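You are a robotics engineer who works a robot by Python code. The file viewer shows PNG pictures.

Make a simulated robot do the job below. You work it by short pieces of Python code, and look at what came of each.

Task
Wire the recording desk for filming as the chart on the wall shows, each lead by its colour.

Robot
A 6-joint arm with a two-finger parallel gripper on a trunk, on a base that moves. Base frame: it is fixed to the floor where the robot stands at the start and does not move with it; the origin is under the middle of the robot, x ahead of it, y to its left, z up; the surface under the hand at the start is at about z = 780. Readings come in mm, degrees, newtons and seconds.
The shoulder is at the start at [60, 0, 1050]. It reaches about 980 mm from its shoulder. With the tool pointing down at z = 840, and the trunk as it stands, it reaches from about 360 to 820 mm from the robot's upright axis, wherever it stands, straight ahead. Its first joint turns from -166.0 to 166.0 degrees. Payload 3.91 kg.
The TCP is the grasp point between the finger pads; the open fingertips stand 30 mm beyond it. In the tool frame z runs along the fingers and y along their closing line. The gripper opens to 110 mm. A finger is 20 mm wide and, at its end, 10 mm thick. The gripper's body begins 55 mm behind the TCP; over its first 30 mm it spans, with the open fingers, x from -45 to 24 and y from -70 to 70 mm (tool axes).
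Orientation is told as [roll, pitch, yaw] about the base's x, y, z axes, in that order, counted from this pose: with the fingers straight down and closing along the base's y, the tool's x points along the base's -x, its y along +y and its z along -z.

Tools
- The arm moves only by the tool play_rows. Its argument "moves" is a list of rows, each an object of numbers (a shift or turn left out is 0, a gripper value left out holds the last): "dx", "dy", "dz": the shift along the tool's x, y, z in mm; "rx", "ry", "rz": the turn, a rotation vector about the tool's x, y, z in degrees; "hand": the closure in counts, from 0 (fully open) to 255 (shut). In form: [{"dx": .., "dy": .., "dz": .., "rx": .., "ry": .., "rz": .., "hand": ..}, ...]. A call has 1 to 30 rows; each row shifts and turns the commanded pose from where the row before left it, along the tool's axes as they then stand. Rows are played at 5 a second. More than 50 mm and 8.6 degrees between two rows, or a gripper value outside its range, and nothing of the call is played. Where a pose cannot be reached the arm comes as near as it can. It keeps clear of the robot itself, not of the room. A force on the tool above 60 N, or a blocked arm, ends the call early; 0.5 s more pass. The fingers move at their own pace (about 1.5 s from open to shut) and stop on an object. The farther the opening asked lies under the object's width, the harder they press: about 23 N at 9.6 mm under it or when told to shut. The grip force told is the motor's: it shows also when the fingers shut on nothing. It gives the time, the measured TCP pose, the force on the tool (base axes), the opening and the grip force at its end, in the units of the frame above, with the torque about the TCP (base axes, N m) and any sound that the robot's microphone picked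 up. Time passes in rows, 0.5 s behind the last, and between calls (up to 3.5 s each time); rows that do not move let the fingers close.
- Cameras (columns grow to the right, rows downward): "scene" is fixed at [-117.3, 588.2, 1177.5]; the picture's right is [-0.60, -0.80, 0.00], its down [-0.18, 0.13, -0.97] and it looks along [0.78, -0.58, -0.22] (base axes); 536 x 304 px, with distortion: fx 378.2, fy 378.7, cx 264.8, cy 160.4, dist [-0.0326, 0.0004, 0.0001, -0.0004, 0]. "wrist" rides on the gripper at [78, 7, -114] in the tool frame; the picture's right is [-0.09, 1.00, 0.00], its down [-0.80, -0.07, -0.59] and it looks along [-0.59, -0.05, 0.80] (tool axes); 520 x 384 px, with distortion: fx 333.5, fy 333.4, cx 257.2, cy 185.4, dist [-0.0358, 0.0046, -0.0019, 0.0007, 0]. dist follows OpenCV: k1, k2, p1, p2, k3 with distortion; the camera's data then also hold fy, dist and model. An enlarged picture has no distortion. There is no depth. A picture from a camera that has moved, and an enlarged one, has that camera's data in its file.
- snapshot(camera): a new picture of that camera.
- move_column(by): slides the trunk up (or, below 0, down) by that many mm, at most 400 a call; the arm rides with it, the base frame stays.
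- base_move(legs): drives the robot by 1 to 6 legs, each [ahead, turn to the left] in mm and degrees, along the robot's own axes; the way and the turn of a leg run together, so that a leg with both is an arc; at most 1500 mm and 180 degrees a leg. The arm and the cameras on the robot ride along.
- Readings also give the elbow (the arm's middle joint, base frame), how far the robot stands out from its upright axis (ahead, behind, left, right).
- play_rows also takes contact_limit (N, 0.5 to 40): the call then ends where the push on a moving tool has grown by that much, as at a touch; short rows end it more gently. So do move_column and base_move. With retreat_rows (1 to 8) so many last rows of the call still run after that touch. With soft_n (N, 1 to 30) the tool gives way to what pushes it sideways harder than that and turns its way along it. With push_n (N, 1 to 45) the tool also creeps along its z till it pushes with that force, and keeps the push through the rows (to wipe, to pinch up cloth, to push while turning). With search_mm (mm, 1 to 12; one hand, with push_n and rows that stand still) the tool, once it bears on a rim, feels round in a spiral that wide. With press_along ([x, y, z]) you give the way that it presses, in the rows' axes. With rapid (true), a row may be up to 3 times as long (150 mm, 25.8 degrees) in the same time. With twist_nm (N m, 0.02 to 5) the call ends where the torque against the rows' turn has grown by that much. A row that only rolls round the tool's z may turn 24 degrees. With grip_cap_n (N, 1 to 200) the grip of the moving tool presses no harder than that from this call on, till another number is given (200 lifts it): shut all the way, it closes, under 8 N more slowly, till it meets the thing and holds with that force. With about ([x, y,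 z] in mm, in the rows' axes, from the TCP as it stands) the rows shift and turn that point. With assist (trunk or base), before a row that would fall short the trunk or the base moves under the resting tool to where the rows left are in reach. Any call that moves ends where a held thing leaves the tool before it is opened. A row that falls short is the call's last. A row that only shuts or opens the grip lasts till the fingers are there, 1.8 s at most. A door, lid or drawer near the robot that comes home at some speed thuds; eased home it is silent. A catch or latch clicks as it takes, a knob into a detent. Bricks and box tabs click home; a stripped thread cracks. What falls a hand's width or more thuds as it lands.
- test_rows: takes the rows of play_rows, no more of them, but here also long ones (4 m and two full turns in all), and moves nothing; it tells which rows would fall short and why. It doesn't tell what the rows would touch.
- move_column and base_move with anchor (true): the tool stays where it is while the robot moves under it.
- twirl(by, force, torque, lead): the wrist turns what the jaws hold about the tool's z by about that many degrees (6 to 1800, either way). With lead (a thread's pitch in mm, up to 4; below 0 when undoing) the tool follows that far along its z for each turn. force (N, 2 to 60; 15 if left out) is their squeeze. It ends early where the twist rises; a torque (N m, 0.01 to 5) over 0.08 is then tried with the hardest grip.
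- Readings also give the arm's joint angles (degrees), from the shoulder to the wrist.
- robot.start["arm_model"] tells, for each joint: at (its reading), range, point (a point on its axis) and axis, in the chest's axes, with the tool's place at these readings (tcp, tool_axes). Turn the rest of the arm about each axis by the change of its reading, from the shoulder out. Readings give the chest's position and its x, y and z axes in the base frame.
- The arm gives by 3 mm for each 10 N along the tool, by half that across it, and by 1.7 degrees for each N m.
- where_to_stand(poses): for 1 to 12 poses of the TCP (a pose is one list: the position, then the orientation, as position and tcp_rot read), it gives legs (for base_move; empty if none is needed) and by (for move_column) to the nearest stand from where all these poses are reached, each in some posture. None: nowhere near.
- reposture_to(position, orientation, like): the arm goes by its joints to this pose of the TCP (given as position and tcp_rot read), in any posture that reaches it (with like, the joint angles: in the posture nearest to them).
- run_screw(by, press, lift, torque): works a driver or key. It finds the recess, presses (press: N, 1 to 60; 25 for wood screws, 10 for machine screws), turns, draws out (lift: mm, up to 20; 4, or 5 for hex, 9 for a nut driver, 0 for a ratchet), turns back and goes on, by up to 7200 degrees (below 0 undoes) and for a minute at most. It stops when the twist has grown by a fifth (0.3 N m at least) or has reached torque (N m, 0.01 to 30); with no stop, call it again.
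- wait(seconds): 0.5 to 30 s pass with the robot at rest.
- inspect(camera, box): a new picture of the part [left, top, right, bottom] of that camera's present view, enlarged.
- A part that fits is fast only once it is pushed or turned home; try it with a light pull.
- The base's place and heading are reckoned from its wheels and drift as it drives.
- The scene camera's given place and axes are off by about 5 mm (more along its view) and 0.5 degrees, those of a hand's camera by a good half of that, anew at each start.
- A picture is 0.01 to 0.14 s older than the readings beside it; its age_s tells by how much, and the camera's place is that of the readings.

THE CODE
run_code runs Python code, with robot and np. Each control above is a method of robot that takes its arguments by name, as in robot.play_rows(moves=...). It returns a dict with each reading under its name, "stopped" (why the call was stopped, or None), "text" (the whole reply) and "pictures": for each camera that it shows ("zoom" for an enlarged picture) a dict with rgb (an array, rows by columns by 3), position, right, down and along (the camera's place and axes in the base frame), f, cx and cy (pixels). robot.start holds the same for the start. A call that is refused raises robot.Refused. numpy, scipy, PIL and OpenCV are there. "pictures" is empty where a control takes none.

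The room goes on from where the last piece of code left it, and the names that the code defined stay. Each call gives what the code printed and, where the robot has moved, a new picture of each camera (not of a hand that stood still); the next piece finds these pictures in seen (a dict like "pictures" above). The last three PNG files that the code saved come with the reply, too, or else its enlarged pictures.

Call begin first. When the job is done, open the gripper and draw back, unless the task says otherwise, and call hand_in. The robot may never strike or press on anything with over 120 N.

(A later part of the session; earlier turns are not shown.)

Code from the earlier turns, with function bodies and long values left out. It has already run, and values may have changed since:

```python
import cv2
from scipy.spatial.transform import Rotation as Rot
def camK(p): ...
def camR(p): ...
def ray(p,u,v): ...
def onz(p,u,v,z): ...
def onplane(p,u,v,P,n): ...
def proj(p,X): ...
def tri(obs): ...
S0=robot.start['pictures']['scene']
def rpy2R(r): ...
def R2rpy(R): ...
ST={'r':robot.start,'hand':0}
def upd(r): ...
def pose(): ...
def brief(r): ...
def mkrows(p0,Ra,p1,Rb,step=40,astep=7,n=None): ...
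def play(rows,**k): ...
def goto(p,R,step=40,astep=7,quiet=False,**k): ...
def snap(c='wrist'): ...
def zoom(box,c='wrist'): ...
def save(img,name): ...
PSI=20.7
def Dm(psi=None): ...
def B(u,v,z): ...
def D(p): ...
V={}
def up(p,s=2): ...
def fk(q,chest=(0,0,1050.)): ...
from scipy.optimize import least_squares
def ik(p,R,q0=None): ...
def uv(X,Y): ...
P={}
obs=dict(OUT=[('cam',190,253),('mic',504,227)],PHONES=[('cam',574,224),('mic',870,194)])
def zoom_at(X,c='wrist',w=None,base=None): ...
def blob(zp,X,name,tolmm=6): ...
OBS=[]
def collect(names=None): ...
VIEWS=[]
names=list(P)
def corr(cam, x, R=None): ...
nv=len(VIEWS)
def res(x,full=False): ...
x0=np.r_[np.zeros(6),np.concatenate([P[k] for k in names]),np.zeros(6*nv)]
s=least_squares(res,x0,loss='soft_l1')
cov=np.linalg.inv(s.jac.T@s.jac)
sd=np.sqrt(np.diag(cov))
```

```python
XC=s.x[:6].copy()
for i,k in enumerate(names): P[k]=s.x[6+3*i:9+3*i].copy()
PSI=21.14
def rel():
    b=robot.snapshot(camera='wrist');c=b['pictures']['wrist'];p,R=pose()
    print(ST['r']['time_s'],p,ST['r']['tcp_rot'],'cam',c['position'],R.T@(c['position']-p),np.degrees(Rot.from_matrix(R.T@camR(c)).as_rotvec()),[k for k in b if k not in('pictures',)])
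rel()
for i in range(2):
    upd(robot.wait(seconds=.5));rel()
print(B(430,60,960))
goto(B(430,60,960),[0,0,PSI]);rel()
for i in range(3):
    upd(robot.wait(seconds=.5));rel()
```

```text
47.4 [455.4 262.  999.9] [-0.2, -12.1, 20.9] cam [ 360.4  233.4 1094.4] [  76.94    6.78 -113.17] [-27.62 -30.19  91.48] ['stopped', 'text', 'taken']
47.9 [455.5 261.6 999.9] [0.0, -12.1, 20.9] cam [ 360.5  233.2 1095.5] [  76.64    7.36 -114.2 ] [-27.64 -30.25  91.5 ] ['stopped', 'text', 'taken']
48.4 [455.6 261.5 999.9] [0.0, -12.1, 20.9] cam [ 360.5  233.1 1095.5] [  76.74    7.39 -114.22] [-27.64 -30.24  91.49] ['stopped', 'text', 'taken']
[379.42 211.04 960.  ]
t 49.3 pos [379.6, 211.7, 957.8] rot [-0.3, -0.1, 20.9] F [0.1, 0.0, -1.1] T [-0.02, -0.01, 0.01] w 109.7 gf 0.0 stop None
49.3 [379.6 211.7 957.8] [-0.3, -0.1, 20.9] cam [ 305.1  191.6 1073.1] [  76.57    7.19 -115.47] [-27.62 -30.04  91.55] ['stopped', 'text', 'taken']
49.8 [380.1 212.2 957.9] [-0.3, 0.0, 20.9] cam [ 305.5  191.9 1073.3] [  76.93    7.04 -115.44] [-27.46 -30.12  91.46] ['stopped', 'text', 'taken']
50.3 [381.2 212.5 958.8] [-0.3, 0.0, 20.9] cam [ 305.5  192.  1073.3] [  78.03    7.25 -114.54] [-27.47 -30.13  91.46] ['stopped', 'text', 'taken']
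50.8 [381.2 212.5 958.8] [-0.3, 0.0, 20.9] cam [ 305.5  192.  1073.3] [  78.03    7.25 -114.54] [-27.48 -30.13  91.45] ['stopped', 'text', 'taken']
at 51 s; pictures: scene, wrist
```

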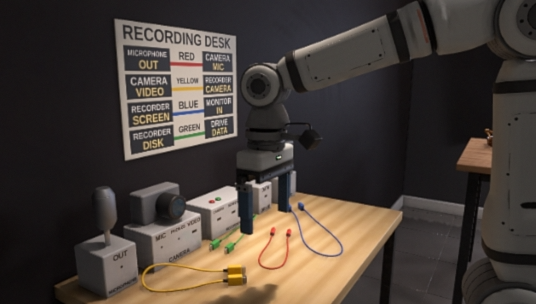

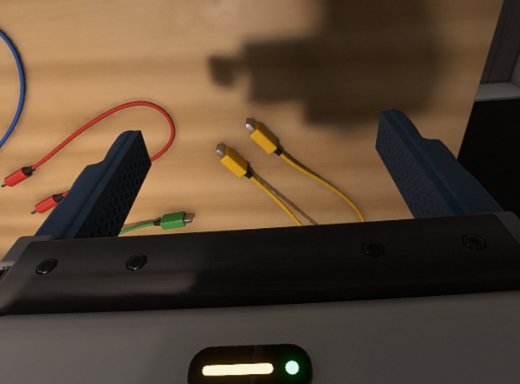

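```python
import time
t0=time.time()
seenv={}
for o in OBS: seenv[o['view']]=(o['R'].T@(o['cam']['position']-o['p']),Rot.from_matrix(o['R'].T@camR(o['cam'])).as_rotvec())
CT=[a for a,b in seenv.values()];CR=[b for a,b in seenv.values()]
print(np.mean(CT,0),np.std(CT,0),np.degrees(np.mean(CR,0)),np.degrees(np.std(CR,0)))
OBS=[];VIEWS=[]
def settle(t=.8): return upd(robot.wait(seconds=t))
for (u,v,z,ro,pi,ya) in [(520,80,1000,0,-12,0),(575,190,890,0,-30,0),(575,170,900,0,-20,-40),(575,40,900,15,-20,40),(610,60,960,0,10,0),(575,-40,880,-15,-25,-25),(590,-140,880,0,-35,0),(575,-200,900,15,-20,40),(620,-260,950,0,10,0),(575,-250,900,-15,-20,-35),(575,-410,900,15,-25,25),(590,-400,880,0,-30,0),(520,-350,1000,0,-12,0),(540,-150,900,0,-20,0)]:
    goto(B(u,v,z),[ro,pi,PSI+ya],quiet=True);settle(1);collect()
    p,R=pose();c=VIEWS[-1];CT.append(R.T@(c['position']-p));CR.append(Rot.from_matrix(R.T@camR(c)).as_rotvec())
print(np.mean(CT[-14:],0),np.std(CT[-14:],0),np.degrees(np.mean(CR[-14:],0)),np.degrees(np.std(CR[-14:],0)))
nv=len(VIEWS)
def res(x,full=False):
    out=[]
    for o in OBS:
        c=corr(o['cam'],x[:6]);X=x[6+3*names.index(o['name']):][:3]
        c=corr(c,x[6+3*len(names)+6*o['view']:][:6])
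        d=np.dot(X-c['position'],c['along'])
        out+=list((proj(c,X)[0]-o['uv'])*d/c['f']/0.06)
    if full: return np.array(out)*.06
    w=x[6+3*len(names):].reshape(-1,6)
    return np.r_[out,x[:3]/3,x[3:6]/.3,(w[:,:3]/.07).ravel(),(w[:,3:]/.02).ravel()]
x0=np.r_[XC,np.concatenate([P[k] for k in names]),np.zeros(6*nv)]
s=least_squares(res,x0,loss='soft_l1')
cov=np.linalg.inv(s.jac.T@s.jac);sd=np.sqrt(np.diag(cov))
print(s.x[:6],sd[:6],np.std(res(s.x,True)))
for i,k in enumerate(names): print(k,s.x[6+3*i:9+3*i],D(s.x[6+3*i:9+3*i]),sd[6+3*i:9+3*i])
print(s.x[6+3*len(names):].reshape(-1,6),time.time()-t0)
save(up(VIEWS[-1]),'a.png')
```

```text
[  77.34    7.02 -114.07] [1.11 1.09 0.62] [-27.63 -30.17  91.5 ] [0.09 0.08 0.08]
[('VIDEO', np.float64(2.4), 85), ('PHONES', np.float64(2.4), 16), ('OUT', np.float64(2.7), 16), ('MIC', np.float64(2.5), 16), ('SCREEN', np.float64(2.7), 86)]
[('PHONES', np.float64(3.5), 16), ('OUT', np.float64(3.3), 16)]
[('PHONES', np.float64(1.5), 15), ('MIC', np.float64(1.6), 16)]
[('VIDEO', np.float64(3.5), 85), ('OUT', np.float64(3.0), 16), ('MIC', np.float64(3.2), 16)]
[('VIDEO', np.float64(1.7), 80), ('PHONES', np.float64(1.5), 14), ('MIC', np.float64(1.5), 14), ('SCREEN', np.float64(2.5), 69)]
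[('DISK', np.float64(1.9), 75), ('CAMERA', np.float64(1.9), 87), ('PHONES', np.float64(2.2), 16), ('SCREEN', np.float64(1.9), 86)]
[('DATA', np.float64(2.6), 77), ('CAMERA', np.float64(2.3), 87), ('VIDEO', np.float64(2.5), 87), ('SCREEN', np.float64(2.3), 87)]
[('CAMERA', np.float64(2.8), 85), ('VIDEO', np.float64(2.5), 83), ('SCREEN', np.float64(3.0), 85)]
[('IN', np.float64(3.7), 79), ('DATA', np.float64(3.0), 66), ('CAMERA', np.float64(2.6), 79)]
[('IN', np.float64(0.8), 89), ('DATA', np.float64(0.5), 78)]
[('DATA', np.float64(2.9), 75), ('DISK', np.float64(3.0), 73), ('PHONES', np.float64(3.6), 14), ('MIC', np.float64(3.8), 16)]
[('IN', np.float64(3.6), 88)]
[('IN', np.float64(3.4), 87), ('DATA', np.float64(3.3), 76), ('CAMERA', np.float64(4.1), 86)]
[('DISK', np.float64(2.3), 75), ('CAMERA', np.float64(2.2), 86), ('PHONES', np.float64(2.6), 16), ('SCREEN', np.float64(2.2), 86)]
[  77.47    6.6  -113.55] [0.67 0.7  0.93] [-27.58 -30.14  91.54] [0.05 0.07 0.07]
[-1.43  2.06  1.28  0.11 -0.14 -0.2 ] [0.26 0.28 0.21 0.03 0.03 0.02] 0.05752184431347339
IN [ 790.48 -183.71  832.25] [ 671.03 -456.43  832.25] [0.31 0.31 0.35]
DATA [742.3  -58.   832.17] [ 671.43 -321.8   832.17] [0.18 0.25 0.24]
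DISK [706.42  35.1  832.12] [ 671.53 -222.03  832.12] [0.16 0.27 0.25]
CAMERA [663.55 147.17 831.85] [ 671.97 -102.05  831.85] [0.18 0.24 0.24]
VIDEO [631.22 231.25 831.65] [672.14 -11.96 831.65] [0.21 0.24 0.27]
PHONES [613.28 277.9  831.66] [672.23  38.02 831.66] [0.19 0.22 0.28]
OUT [559.9  418.67 830.87] [673.21 188.57 830.87] [0.32 0.28 0.35]
MIC [595.34 324.65 831.57] [672.36  88.1  831.57] [0.21 0.24 0.29]
SCREEN [684.97  91.07 832.  ] [ 671.72 -162.09  832.  ] [0.17 0.24 0.24]
[[-0.06 -0.02  0.    0.01 -0.02  0.02]
 [ 0.03  0.07  0.05 -0.05  0.05 -0.03]
 [ 0.02 -0.07 -0.01  0.08  0.01  0.  ]
 [-0.07  0.06 -0.05 -0.02 -0.06 -0.01]
 [ 0.03 -0.07  0.04  0.13  0.06  0.  ]
 [ 0.   -0.07  0.01  0.02  0.01 -0.01]
 [ 0.2   0.01 -0.1  -0.    0.02  0.05]
 [ 0.06  0.05 -0.   -0.05  0.17  0.  ]
 [-0.04 -0.01 -0.02  0.   -0.07 -0.01]
 [ 0.03 -0.07  0.02  0.21  0.09 -0.01]
 [ 0.   -0.    0.01  0.   -0.01 -0.  ]
 [-0.1   0.12 -0.01 -0.13 -0.3  -0.01]
 [ 0.04  0.03  0.92 -0.1  -0.    0.07]
 [-0.12 -0.01 -0.07  0.   -0.03 -0.  ]] 93.57000494003296
at 91 s; pictures: scene, wrist, a.png
```

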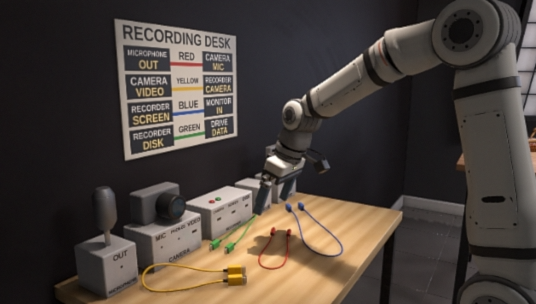

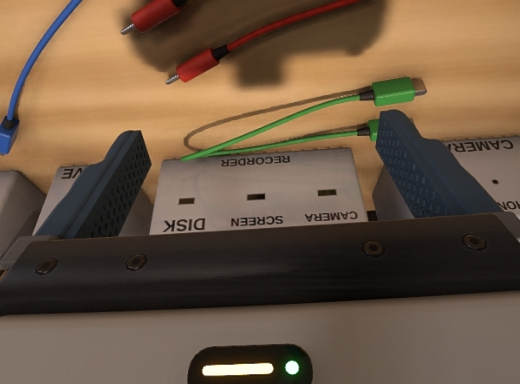

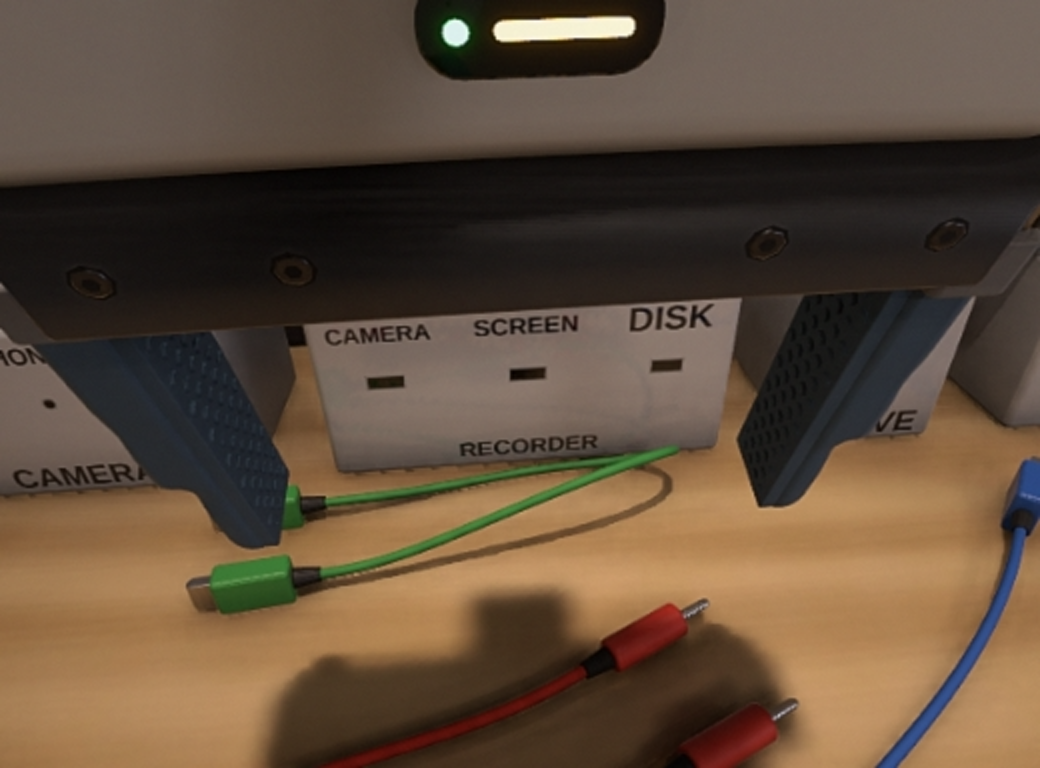

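```python
XC=(XC+s.x[:6])/2
for i,k in enumerate(names): P[k]=(P[k]+s.x[6+3*i:9+3*i])/2
PSI=21.05
for k in P: print(k,D(P[k]))
CTm=np.mean(CT,0);CRm=Rot.from_rotvec(np.mean(CR,0)).as_matrix()
def wsnap(): return corr(snap(),XC)
def wzoom(X,w=None,base=None):
    base=base or wsnap()
    return corr(zoom_at(X,'wrist',w,base),XC)
def pose():
    r=ST['r'];c=snap()
    p1,R1=np.array(r['position'],float),rpy2R(r['tcp_rot'])
    R2=camR(c)@CRm.T;u_,_,vt=np.linalg.svd(R2);R2=u_@vt;p2=np.array(c['position'])-R2@CTm
    return p2,R2
b=corr(VIEWS[0],XC)
print('yellow',D(onz(S0,237,270,790)),D(onz(S0,237,280,790)))
goto(B(500,-20,860),[0,-20,PSI+60]);settle()
b=wsnap();save(up(b),'a.png')
```

```text
IN [ 672.69 -455.04  832.05]
DATA [ 672.61 -320.1   832.11]
DISK [ 672.41 -220.18  832.18]
CAMERA [ 672.49 -100.18  832.05]
VIDEO [672.35 -10.16 832.05]
PHONES [672.34  39.75 832.02]
OUT [672.74 189.93 831.58]
MIC [672.37  89.75 831.97]
SCREEN [ 672.47 -160.18  832.1 ]
yellow [518.14  32.72 790.  ] [495.59  63.59 790.  ]
t 93.3 pos [475.6, 161.9, 858.3] rot [0.0, -20.0, 81.0] F [0.5, -0.8, 0.6] T [0.01, 0.0, 0.03] w 109.7 gf 0.1 stop None
at 94 s; pictures: scene, wrist, a.png
```

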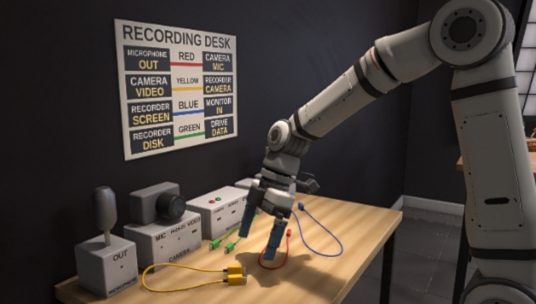

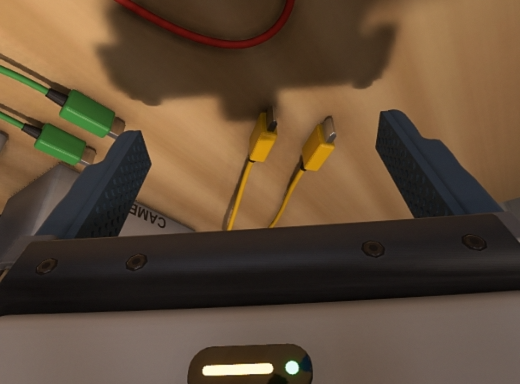

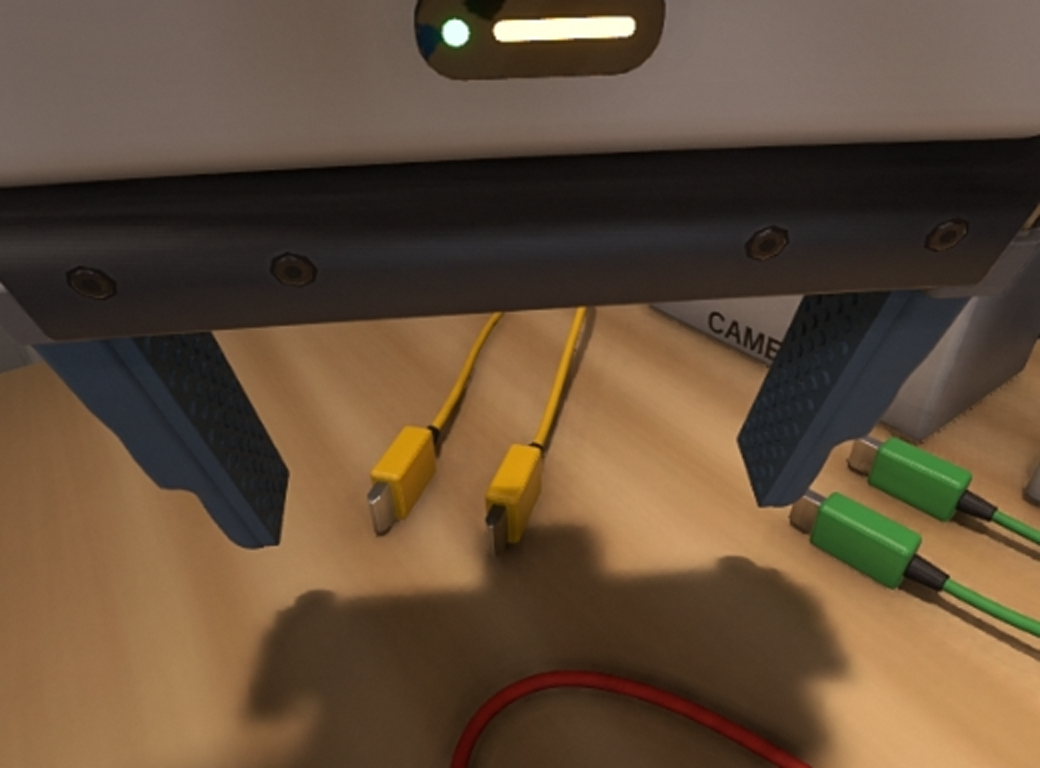

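```python
def show(zp,name,s=2,flip=True):
    im=zp['rgb'][::-1,::-1] if flip else zp['rgb']
    save(cv2.resize(im,None,fx=s,fy=s,interpolation=cv2.INTER_CUBIC),name)
zy=corr(zoom([245,100,345,174]),XC);show(zy,'a.png')
zg=corr(zoom([15,82,135,170]),XC);show(zg,'b.png')
zys=zoom([200,245,290,296],'scene');show(zys,'c.png',flip=False)
```

```text
at 94 s; pictures: a.png, b.png, c.png
```

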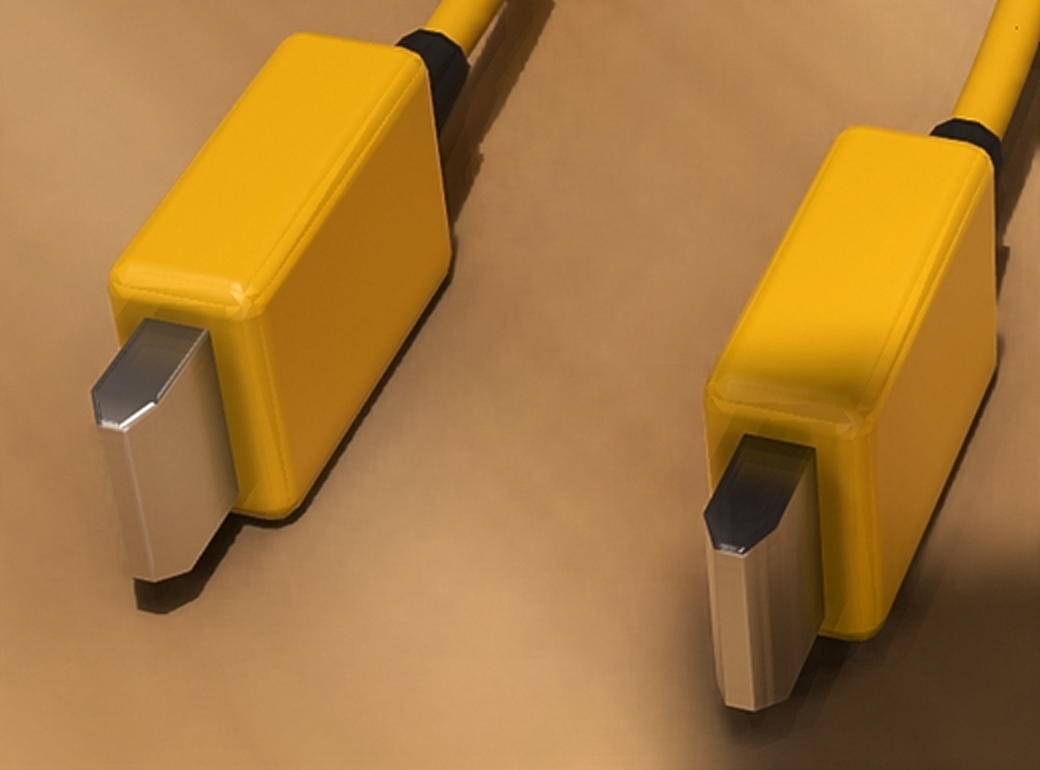

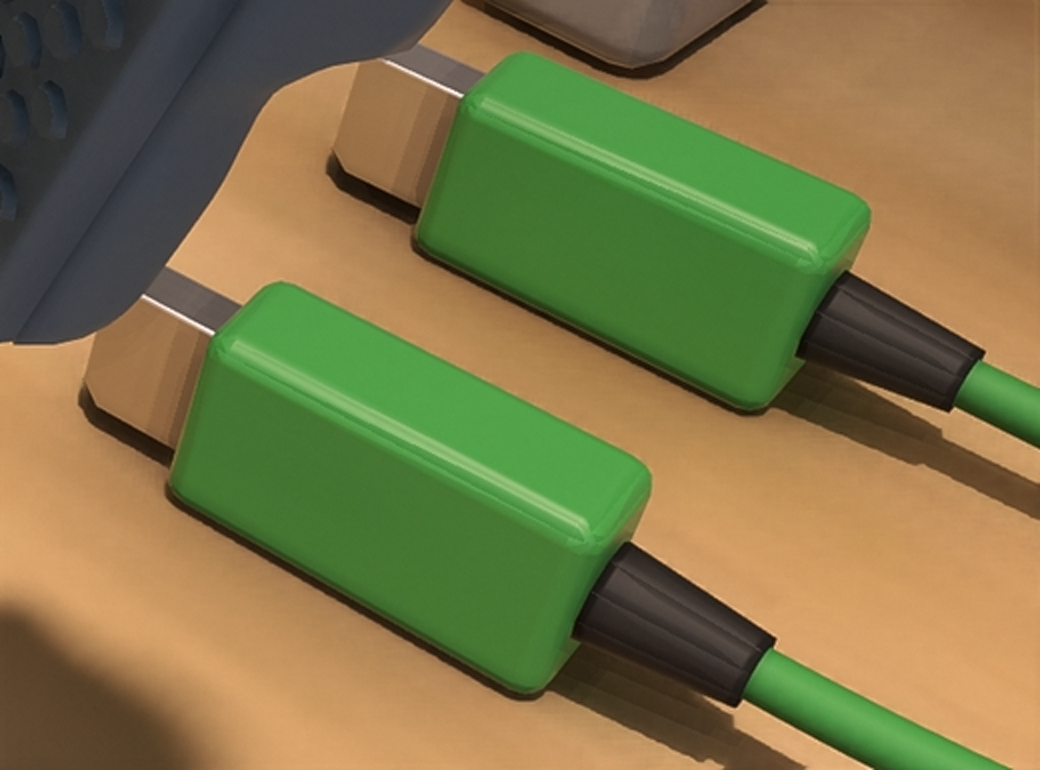

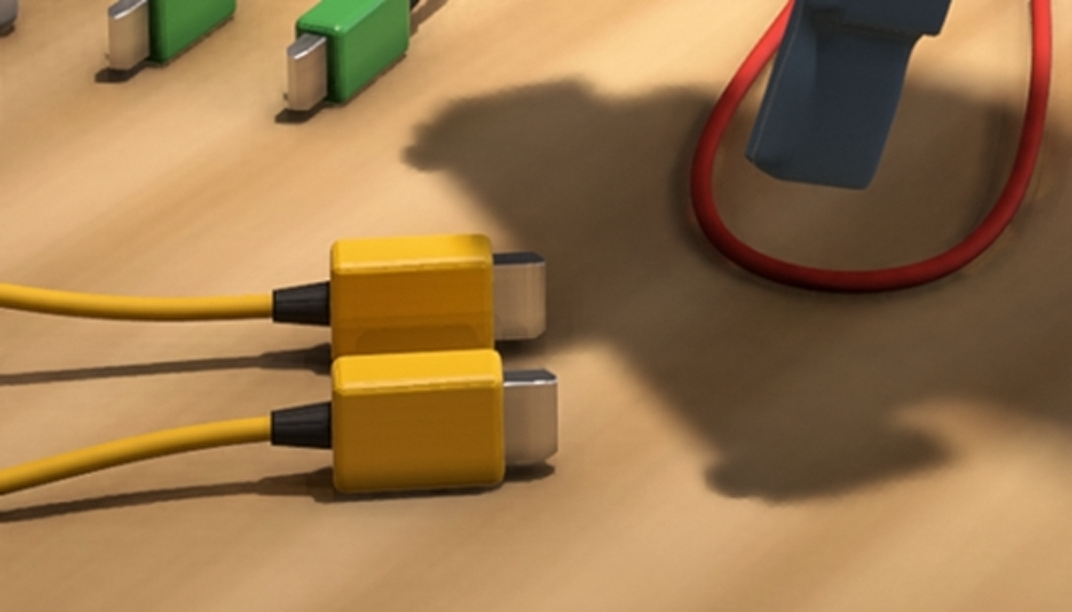

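```python
def cmask(rgb,col):
    f=rgb.astype(np.float32)+1;r,g,b=f[...,0],f[...,1],f[...,2]
    if col=='y': m=(b<0.27*r)&(g>0.5*r)&(r>55)
    if col=='g': m=(g>1.15*r)&(g>1.3*b)&(g>35)
    if col=='b': m=(b>1.5*r)&(b>1.35*g)&(b>50)
    if col=='r': m=(g<0.42*r)&(b<0.45*r)&(r>50)
    m=cv2.morphologyEx(m.astype(np.uint8),cv2.MORPH_OPEN,np.ones((3,3),np.uint8))
    return cv2.morphologyEx(m,cv2.MORPH_CLOSE,np.ones((3,3),np.uint8))
def comp(zp,col,X):
    m=cmask(zp['rgb'],col);n,lab,st,ce=cv2.connectedComponentsWithStats(m)
    u,v=proj(zp,X)[0];ok=[i for i in range(1,n) if st[i,4]>300]
    i=min(ok,key=lambda i:np.hypot(*(ce[i]-[u,v])))
    c=max(cv2.findContours((lab==i).astype(np.uint8),cv2.RETR_EXTERNAL,cv2.CHAIN_APPROX_NONE)[0],key=len)[:,0,:].astype(float)
    return c
SG=np.array([[a,b,c] for a in(-1,1) for b in(-1,1) for c in(-1,1)],float)
ANG=np.radians(np.arange(0,360,5));NN=np.c_[np.cos(ANG),np.sin(ANG)]
def supp(zp,c,R,dims,rr=1.5):
    pts=c+(SG*(np.array(dims)/2-rr))@R.T
    q=proj(zp,pts);d=(pts-zp['position'])@zp['along']
    return (q@NN.T+(rr*zp['f']/d)[:,None]).max(0),d.mean()/zp['f']
def plugR(yaw,roll,pitch=0):
    return Rot.from_euler('ZYX',[yaw,pitch,roll],degrees=True).as_matrix()
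def fitplug(views,col,c0,yaw,roll,dims,free=(0,1,2,3),pitch=0):
    x0=np.r_[c0,yaw,roll,pitch,dims].astype(float);free=list(free)
    hs=[(comp(z,col,np.array(c0))@NN.T).max(0)+.5 for z in views]
    def f(y):
        x=x0.copy();x[free]=y;o=[]
        for z,h in zip(views,hs):
            m,sc=supp(z,x[:3],plugR(x[3],x[4],x[5]),x[6:9]);o.append((m-h)*sc)
        return np.concatenate(o)
    s=least_squares(f,x0[free],loss='soft_l1',f_scale=.2);x=x0.copy();x[free]=s.x
    return x,float(np.std(s.fun))
def boxdraw(im,zp,c,R,dims,col,s):
    q=(proj(zp,c+(SG*np.array(dims)/2)@R.T)+.5)*s-.5
    for i in range(8):
        for j in range(i):
            if np.abs(SG[i]-SG[j]).sum()==2: cv2.line(im,tuple(int(a) for a in q[i]*16),tuple(int(a) for a in q[j]*16),col,1,cv2.LINE_AA,4)
def overlay(zp,plugs,s=2,flip=True,tong=(10,14.5,4.5)):
    im=cv2.resize(zp['rgb'],None,fx=s,fy=s,interpolation=cv2.INTER_CUBIC)
    for c,R,dims in plugs:
        boxdraw(im,zp,c,R,dims,(255,255,255),s)
        boxdraw(im,zp,c+R[:,0]*(dims[0]+tong[0])/2,R,tong,(0,255,255),s)
    return im[::-1,::-1] if flip else im
def zuv(X,Y,s=2): return 519-(X+.5)/s+.5,384-(Y+.5)/s+.5
y1=onz(zy,*zuv(300,270),792);y2=onz(zy,*zuv(860,380),792);g1=onz(zg,*zuv(410,480),790);g2=onz(zg,*zuv(640,225),790)
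print(D(y1),D(y2),D(g1),D(g2))
goto(B(490,30,880),[0,5,PSI-10]);settle()
b=wsnap();zy2=wzoom((y1+y2)/2,130,b);zg2=wzoom((g1+g2)/2,120,b)
Y=[fitplug([zy,zy2],'y',c,PSI-130,90,[30,22,11],free=range(9)) for c in (y1,y2)]
for x,e in Y: print(D(x[:3]),x[3:],e)
save(overlay(zy2,[(x[:3],plugR(*x[3:6]),x[6:]) for x,e in Y]),'a.png')
save(overlay(zy,[(x[:3],plugR(*x[3:6]),x[6:]) for x,e in Y]),'b.png')
show(zg2,'c.png')
```

```text
[508.13  59.46 792.  ] [532.07  28.   792.  ] [607.42 -51.85 790.  ] [647.62 -46.76 790.  ]
t 96.8 pos [443.5, 203.1, 879.7] rot [-0.1, 5.0, 11.0] F [-0.1, -1.1, -0.4] T [0.04, 0.05, -0.02] w 109.7 gf 0.1 stop None
[506.55  58.19 793.38] [-121.87   88.1     1.94   26.87   19.04   11.26] 1.0638666699021972
[530.93  27.06 793.23] [-121.83   88.94    3.22   26.85   19.15   10.9 ] 0.9219612990401158
at 98 s; pictures: scene, wrist, a.png, b.png, c.png
```

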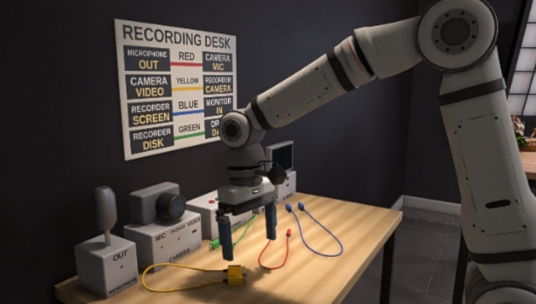

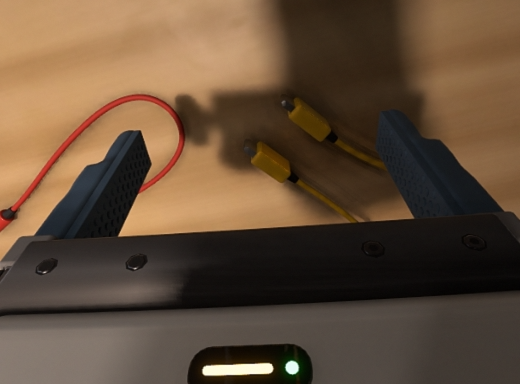

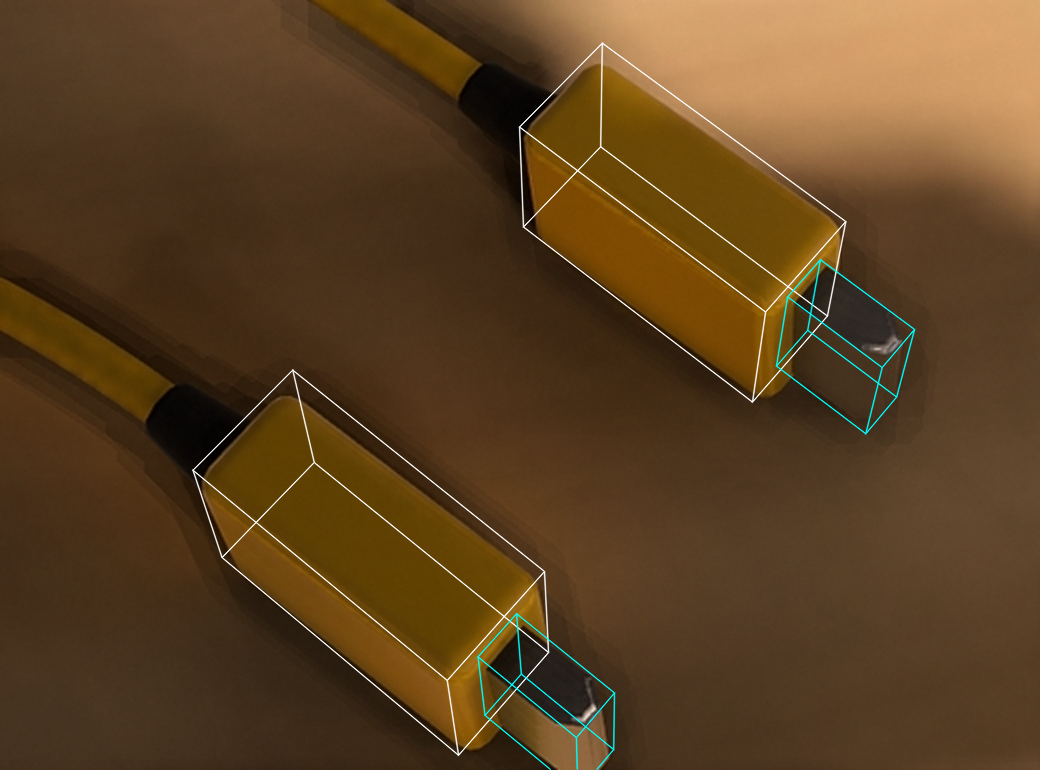

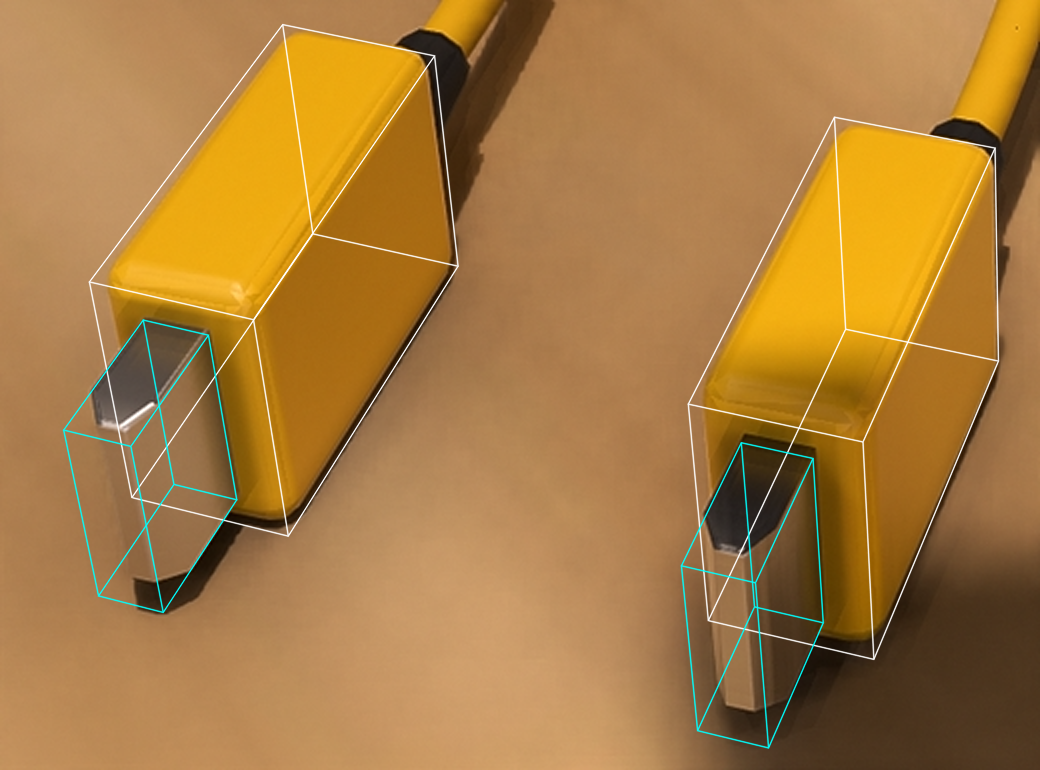

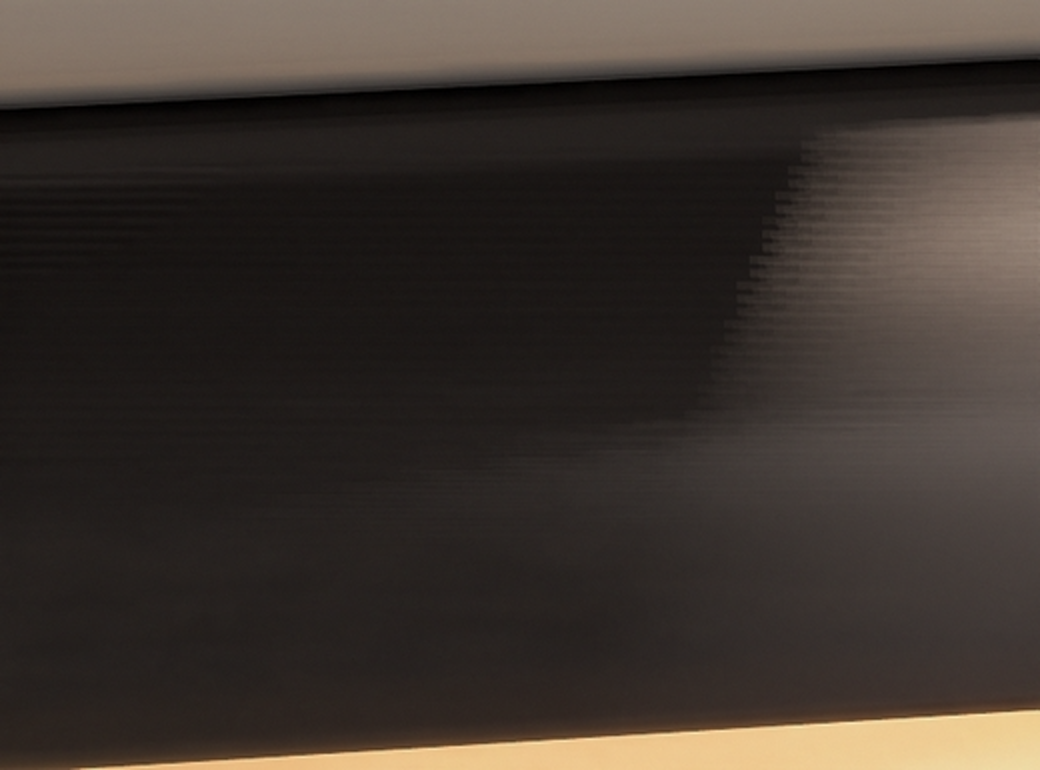

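```python
ZT=782.
def gmask():
    m=np.ones((384,520),np.uint8)
    cv2.fillPoly(m,[np.array([[0,384],[0,240],[30,230],[75,165],[98,152],[118,125],[148,126],[156,160],[126,228],[405,213],[372,150],[375,105],[405,105],[425,135],[448,135],[505,208],[520,212],[520,384]])],0)
    return m
def topmap(views,s=1.5,z=ZT+3,ur=(300,720),vr=(260,-520)):
    us=np.arange(ur[1],ur[0],-1/s);vs=np.arange(vr[0],vr[1],-1/s)
    U,Vv=np.meshgrid(us,vs,indexing='ij');X=np.stack([U,Vv,np.full_like(U,z)],-1).reshape(-1,3)@Dm().T
    out=np.zeros(U.shape+(3,),np.uint8);best=np.full(U.shape,-9.)
    for c in views:
        cc=(X-c['position'])@camR(c);K,d=camK(c);x=cc[:,0]/cc[:,2];y=cc[:,1]/cc[:,2];r2=x*x+y*y;k=1+d[0]*r2+d[1]*r2*r2
        mx=(K[0,0]*x*k+K[0,2]).reshape(U.shape).astype(np.float32);my=(K[1,1]*y*k+K[1,2]).reshape(U.shape).astype(np.float32)
        im=cv2.remap(c['rgb'],mx,my,cv2.INTER_CUBIC);ok=cv2.remap(gmask(),mx,my,cv2.INTER_NEAREST)>0
        dd=X-c['position'];sc=(-dd[:,2]/np.linalg.norm(dd,axis=1)).reshape(U.shape)
        m=ok&(sc>best)&(cc[:,2].reshape(U.shape)>0);out[m]=im[m];best[m]=sc[m]
    for u in range(300,721,100):
        y=int((ur[1]-u)*s);cv2.line(out,(0,y),(out.shape[1],y),(200,200,200),1);cv2.putText(out,str(u),(2,y-2),0,.45,(255,255,255))
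    for v in range(-500,261,100):
        x=int((vr[0]-v)*s);cv2.line(out,(x,0),(x,out.shape[0]),(200,200,200),1);cv2.putText(out,str(v),(x+2,12),0,.45,(255,255,255))
    for k in P:
        q=D(P[k]);cv2.circle(out,(int((vr[0]-q[1])*s),int((ur[1]-q[0])*s)),4,(255,0,255),-1)
    return out
def survey(vs=(80,-130,-340),u=545,z=1040):
    out=[]
    for v in vs:
        goto(B(u,v,z),[0,18,PSI],quiet=True);settle(.5);out.append(wsnap())
    return out
sv=survey();save(topmap(sv),'a.png');print(ST['r']['joint angles'])
```

```text
[9.0, 38.2, 0.0, 43.3, -9.8, 113.7, -33.0]
at 104 s; pictures: scene, wrist, a.png
```

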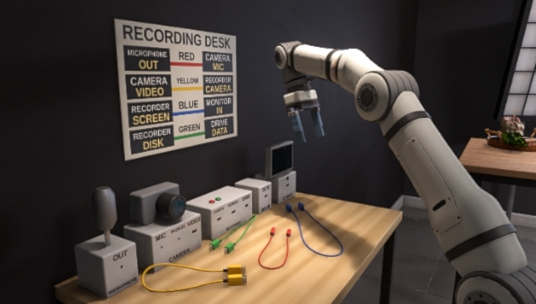

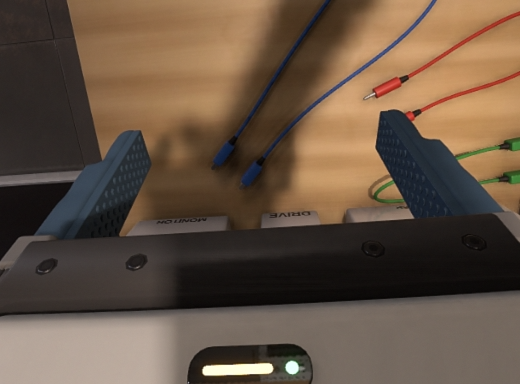

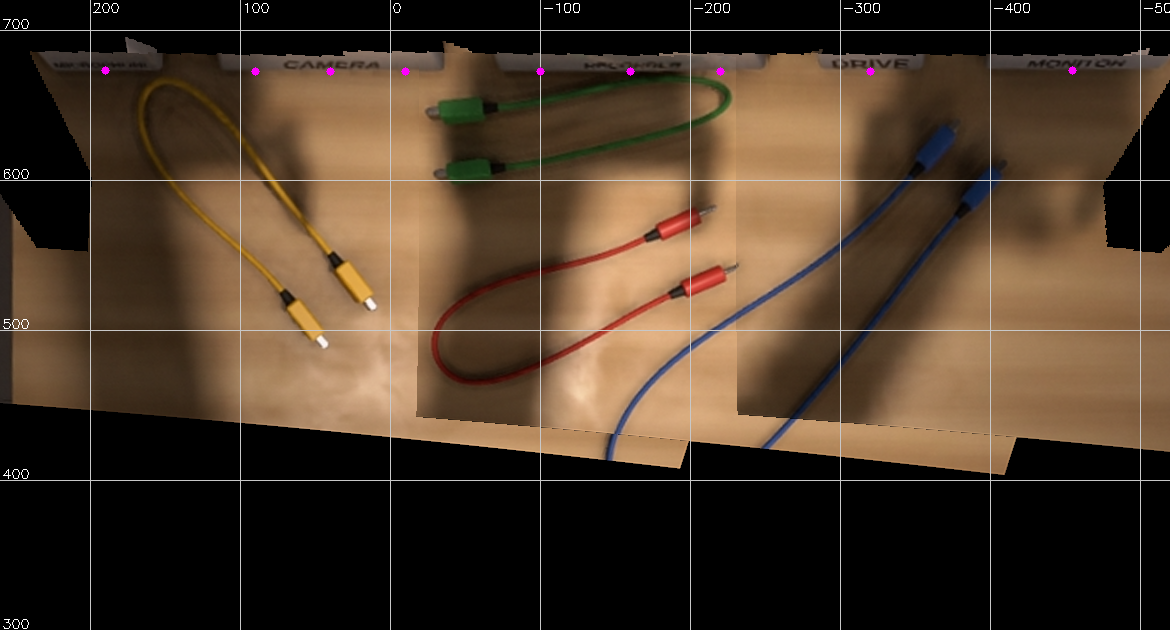

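```python
def hand(h,n=1,**k):
    ST['hand']=h;r=play([dict(hand=float(h))]+[dict()]*(n-1),**k);return r
goto(B(470,140,900),[0,0,PSI],quiet=True)
for h in (100,180,220,255):
    r=hand(h,3);print(h,r['width'],r['grip_force'])
goto(B(470,140,825),[0,0,PSI]);settle(.5)
p,R=pose();print(D(p),R2rpy(R))
r=play([dict(dz=1.)]*22,contact_limit=3);brief(r);r=settle(1);brief(r);print(r['text'])
p,R=pose();print(D(p),R2rpy(R))
z=zoom_at(p+[0,0,-10],'scene');show(z,'a.png',flip=False)
```

```text
100 66.9 0.0
180 32.8 0.2
220 15.0 0.1
255 0.0 18.1
t 113.6 pos [386.9, 301.0, 821.2] rot [0.0, 0.2, 20.9] F [-0.3, -0.1, -0.5] T [-0.04, -0.02, 0.03] w 0.0 gf 18.4 stop None
[468.69 141.65 822.34] [-0.09  0.18 20.75]
t 118.0 pos [389.4, 298.9, 809.4] rot [0.0, 0.1, 20.9] F [0.2, -0.3, 0.7] T [0.01, -0.02, 0.02] w 0.0 gf 17.9 stop stopped in row 17: the force on the tool changed by as much as was asked; the commanded pose now lies on the row's line, as far along as the tool got
t 119.0 pos [389.4, 298.9, 809.4] rot [0.0, 0.1, 20.9] F [0.2, -1.5, 0.3] T [0.0, -0.02, 0.0] w 0.0 gf 18.1 stop None
time_s: 119.0
position: [389.4, 298.9, 809.4]
tcp_rot: [0.0, 0.1, 20.9]
wrist_force: [0.2, -1.5, 0.3]
mean force: [0.15, 0.21, 0.57]
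ft_torque: [0.0, -0.02, 0.0]
width: 0.0
grip_force: 18.1
joint angles: [-42.3, 15.0, 0.0, 115.4, 0.0, 49.7, 21.5]
elbow: [163.5, 92.6, 1226.7]
trunk travel left (down, up): [-275.0, 335.0]
robot x, y, heading: [3.4, -1.7, -0.2]
stands out: [450.0, 260.0, 361.0, 263.0]
chest position: [-0.7, -0.2, 848.4]
chest axes: [[1.0, 0.0, -0.0001], [0.0, 1.0, 0.0], [0.0001, 0.0, 1.0]]
[472.43 138.87 810.13] [-0.08  0.11 20.81]
at 119 s; pictures: scene, wrist, a.png
```

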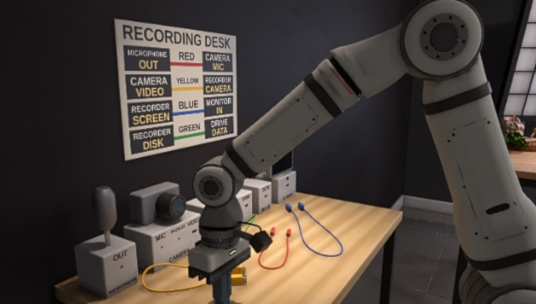

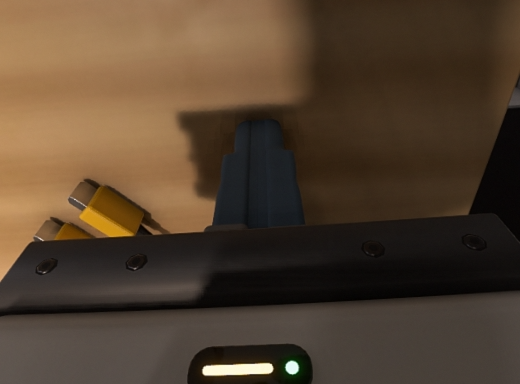

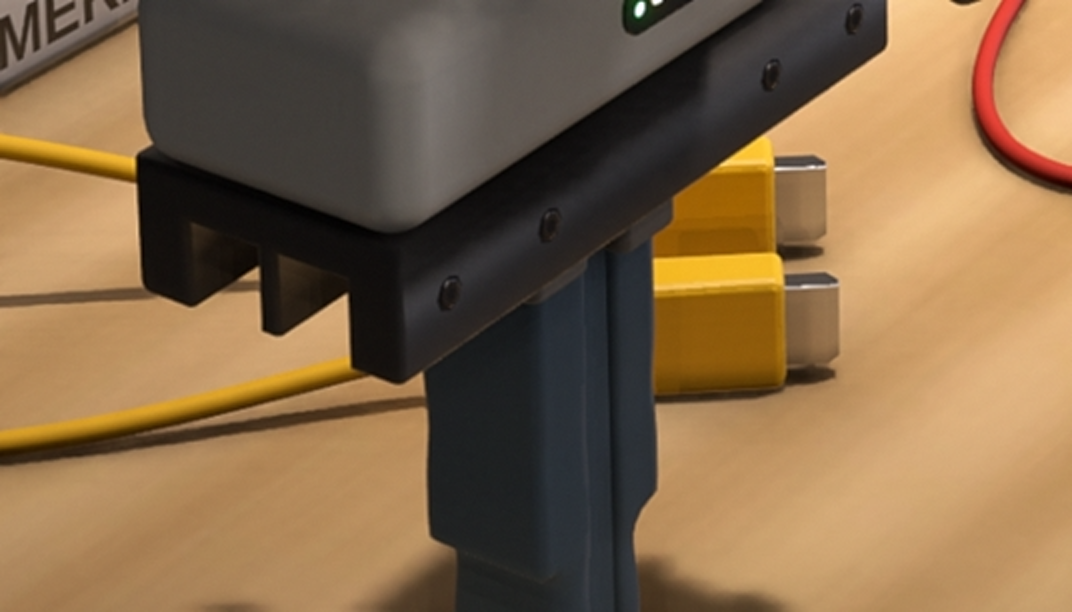

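```python
def cnt(w): return float(np.clip(255*(1-w/110.),0,255))
def gotoP(p,R,tol=1.0,it=2,quiet=False,**k):
    if np.shape(R)==(3,): R=rpy2R(R)
    for i in range(it+1):
        r=goto(p,R,quiet=True,**k)
        if r['stopped']: return r
        settle(.5);pp,RR=pose()
        if np.linalg.norm(pp-p)<tol: break
    if not quiet: print('at',D(pp),R2rpy(RR),'err',D(pp-p),'F',ST['r']['mean force'])
    return ST['r']
_pose=pose
def pose():
    r=ST['r'];p2,R2=_pose();p1,R1=np.array(r['position'],float),rpy2R(r['tcp_rot'])
    return (p1+p2)/2,R1@Rot.from_rotvec(Rot.from_matrix(R1.T@R2).as_rotvec()/2).as_matrix()
goto(B(472,139,860),[0,0,PSI],quiet=True)
gotoP(B(518.7,42.6,845),[0,0,58.1])
b=wsnap();z=wzoom(B(518.7,42.6,795),170,b);show(z,'a.png')
gotoP(B(518.7,42.6,823),[0,0,58.1],contact_limit=4)
b=wsnap();z=wzoom(B(518.7,42.6,795),170,b);show(z,'b.png')
```

```text
at [519.03  42.78 845.74] [-0.31  0.1  58.  ] err [0.33 0.18 0.74] F [0.4, -0.13, -0.15]
at [518.76  42.37 823.53] [ 0.13 -0.01 57.95] err [ 0.06 -0.23  0.53] F [-0.41, 0.28, 0.3]
at 127 s; pictures: scene, wrist, a.png, b.png
```

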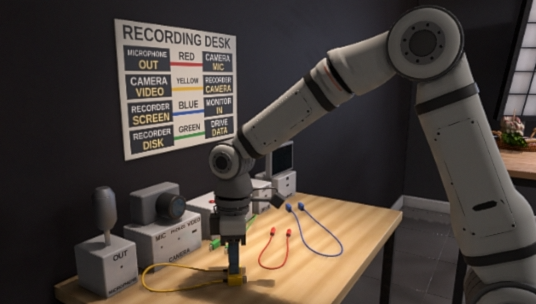

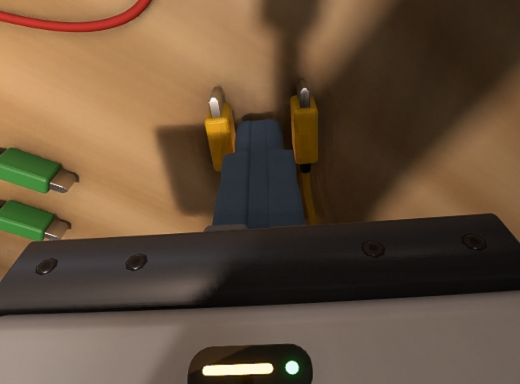

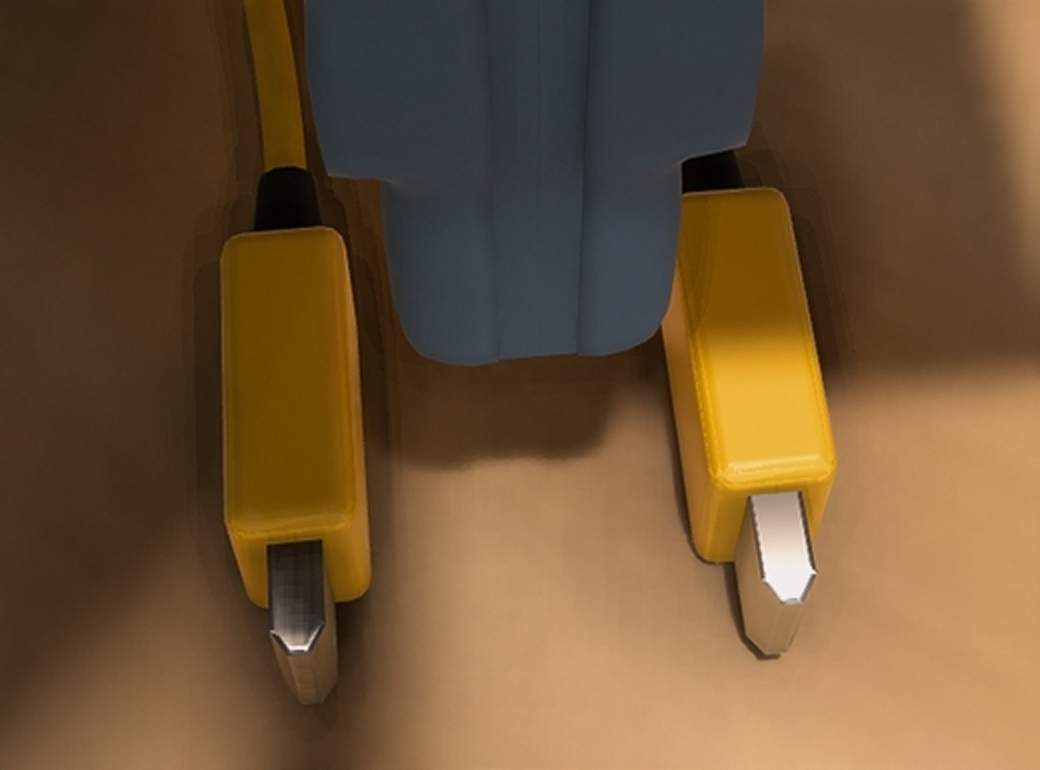

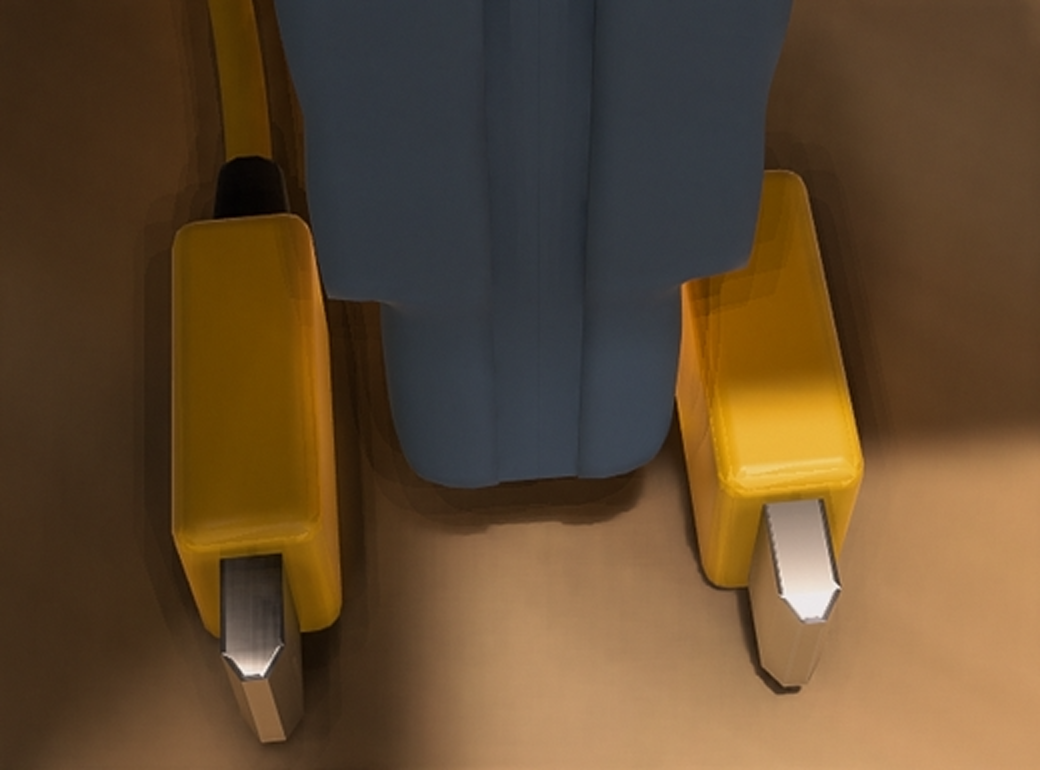

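```python
zyA=z
r=hand(cnt(22),3);brief(r);b=wsnap();z=wzoom(B(518.7,42.6,795),200,b);show(z,'a.png')
r=hand(cnt(37),3);brief(r);b=wsnap();z=wzoom(B(518.7,42.6,795),230,b);show(z,'b.png')
```

```text
t 128.6 pos [469.3, 226.6, 822.5] rot [0.0, 0.0, 58.4] F [0.0, -1.0, -0.6] T [0.02, -0.02, 0.0] w 22.3 gf 0.2 stop None
t 129.8 pos [469.2, 226.8, 822.5] rot [0.0, 0.0, 58.4] F [1.4, 0.6, 0.9] T [0.01, 0.0, 0.03] w 37.1 gf 0.1 stop None
at 130 s; pictures: scene, wrist, a.png, b.png
```

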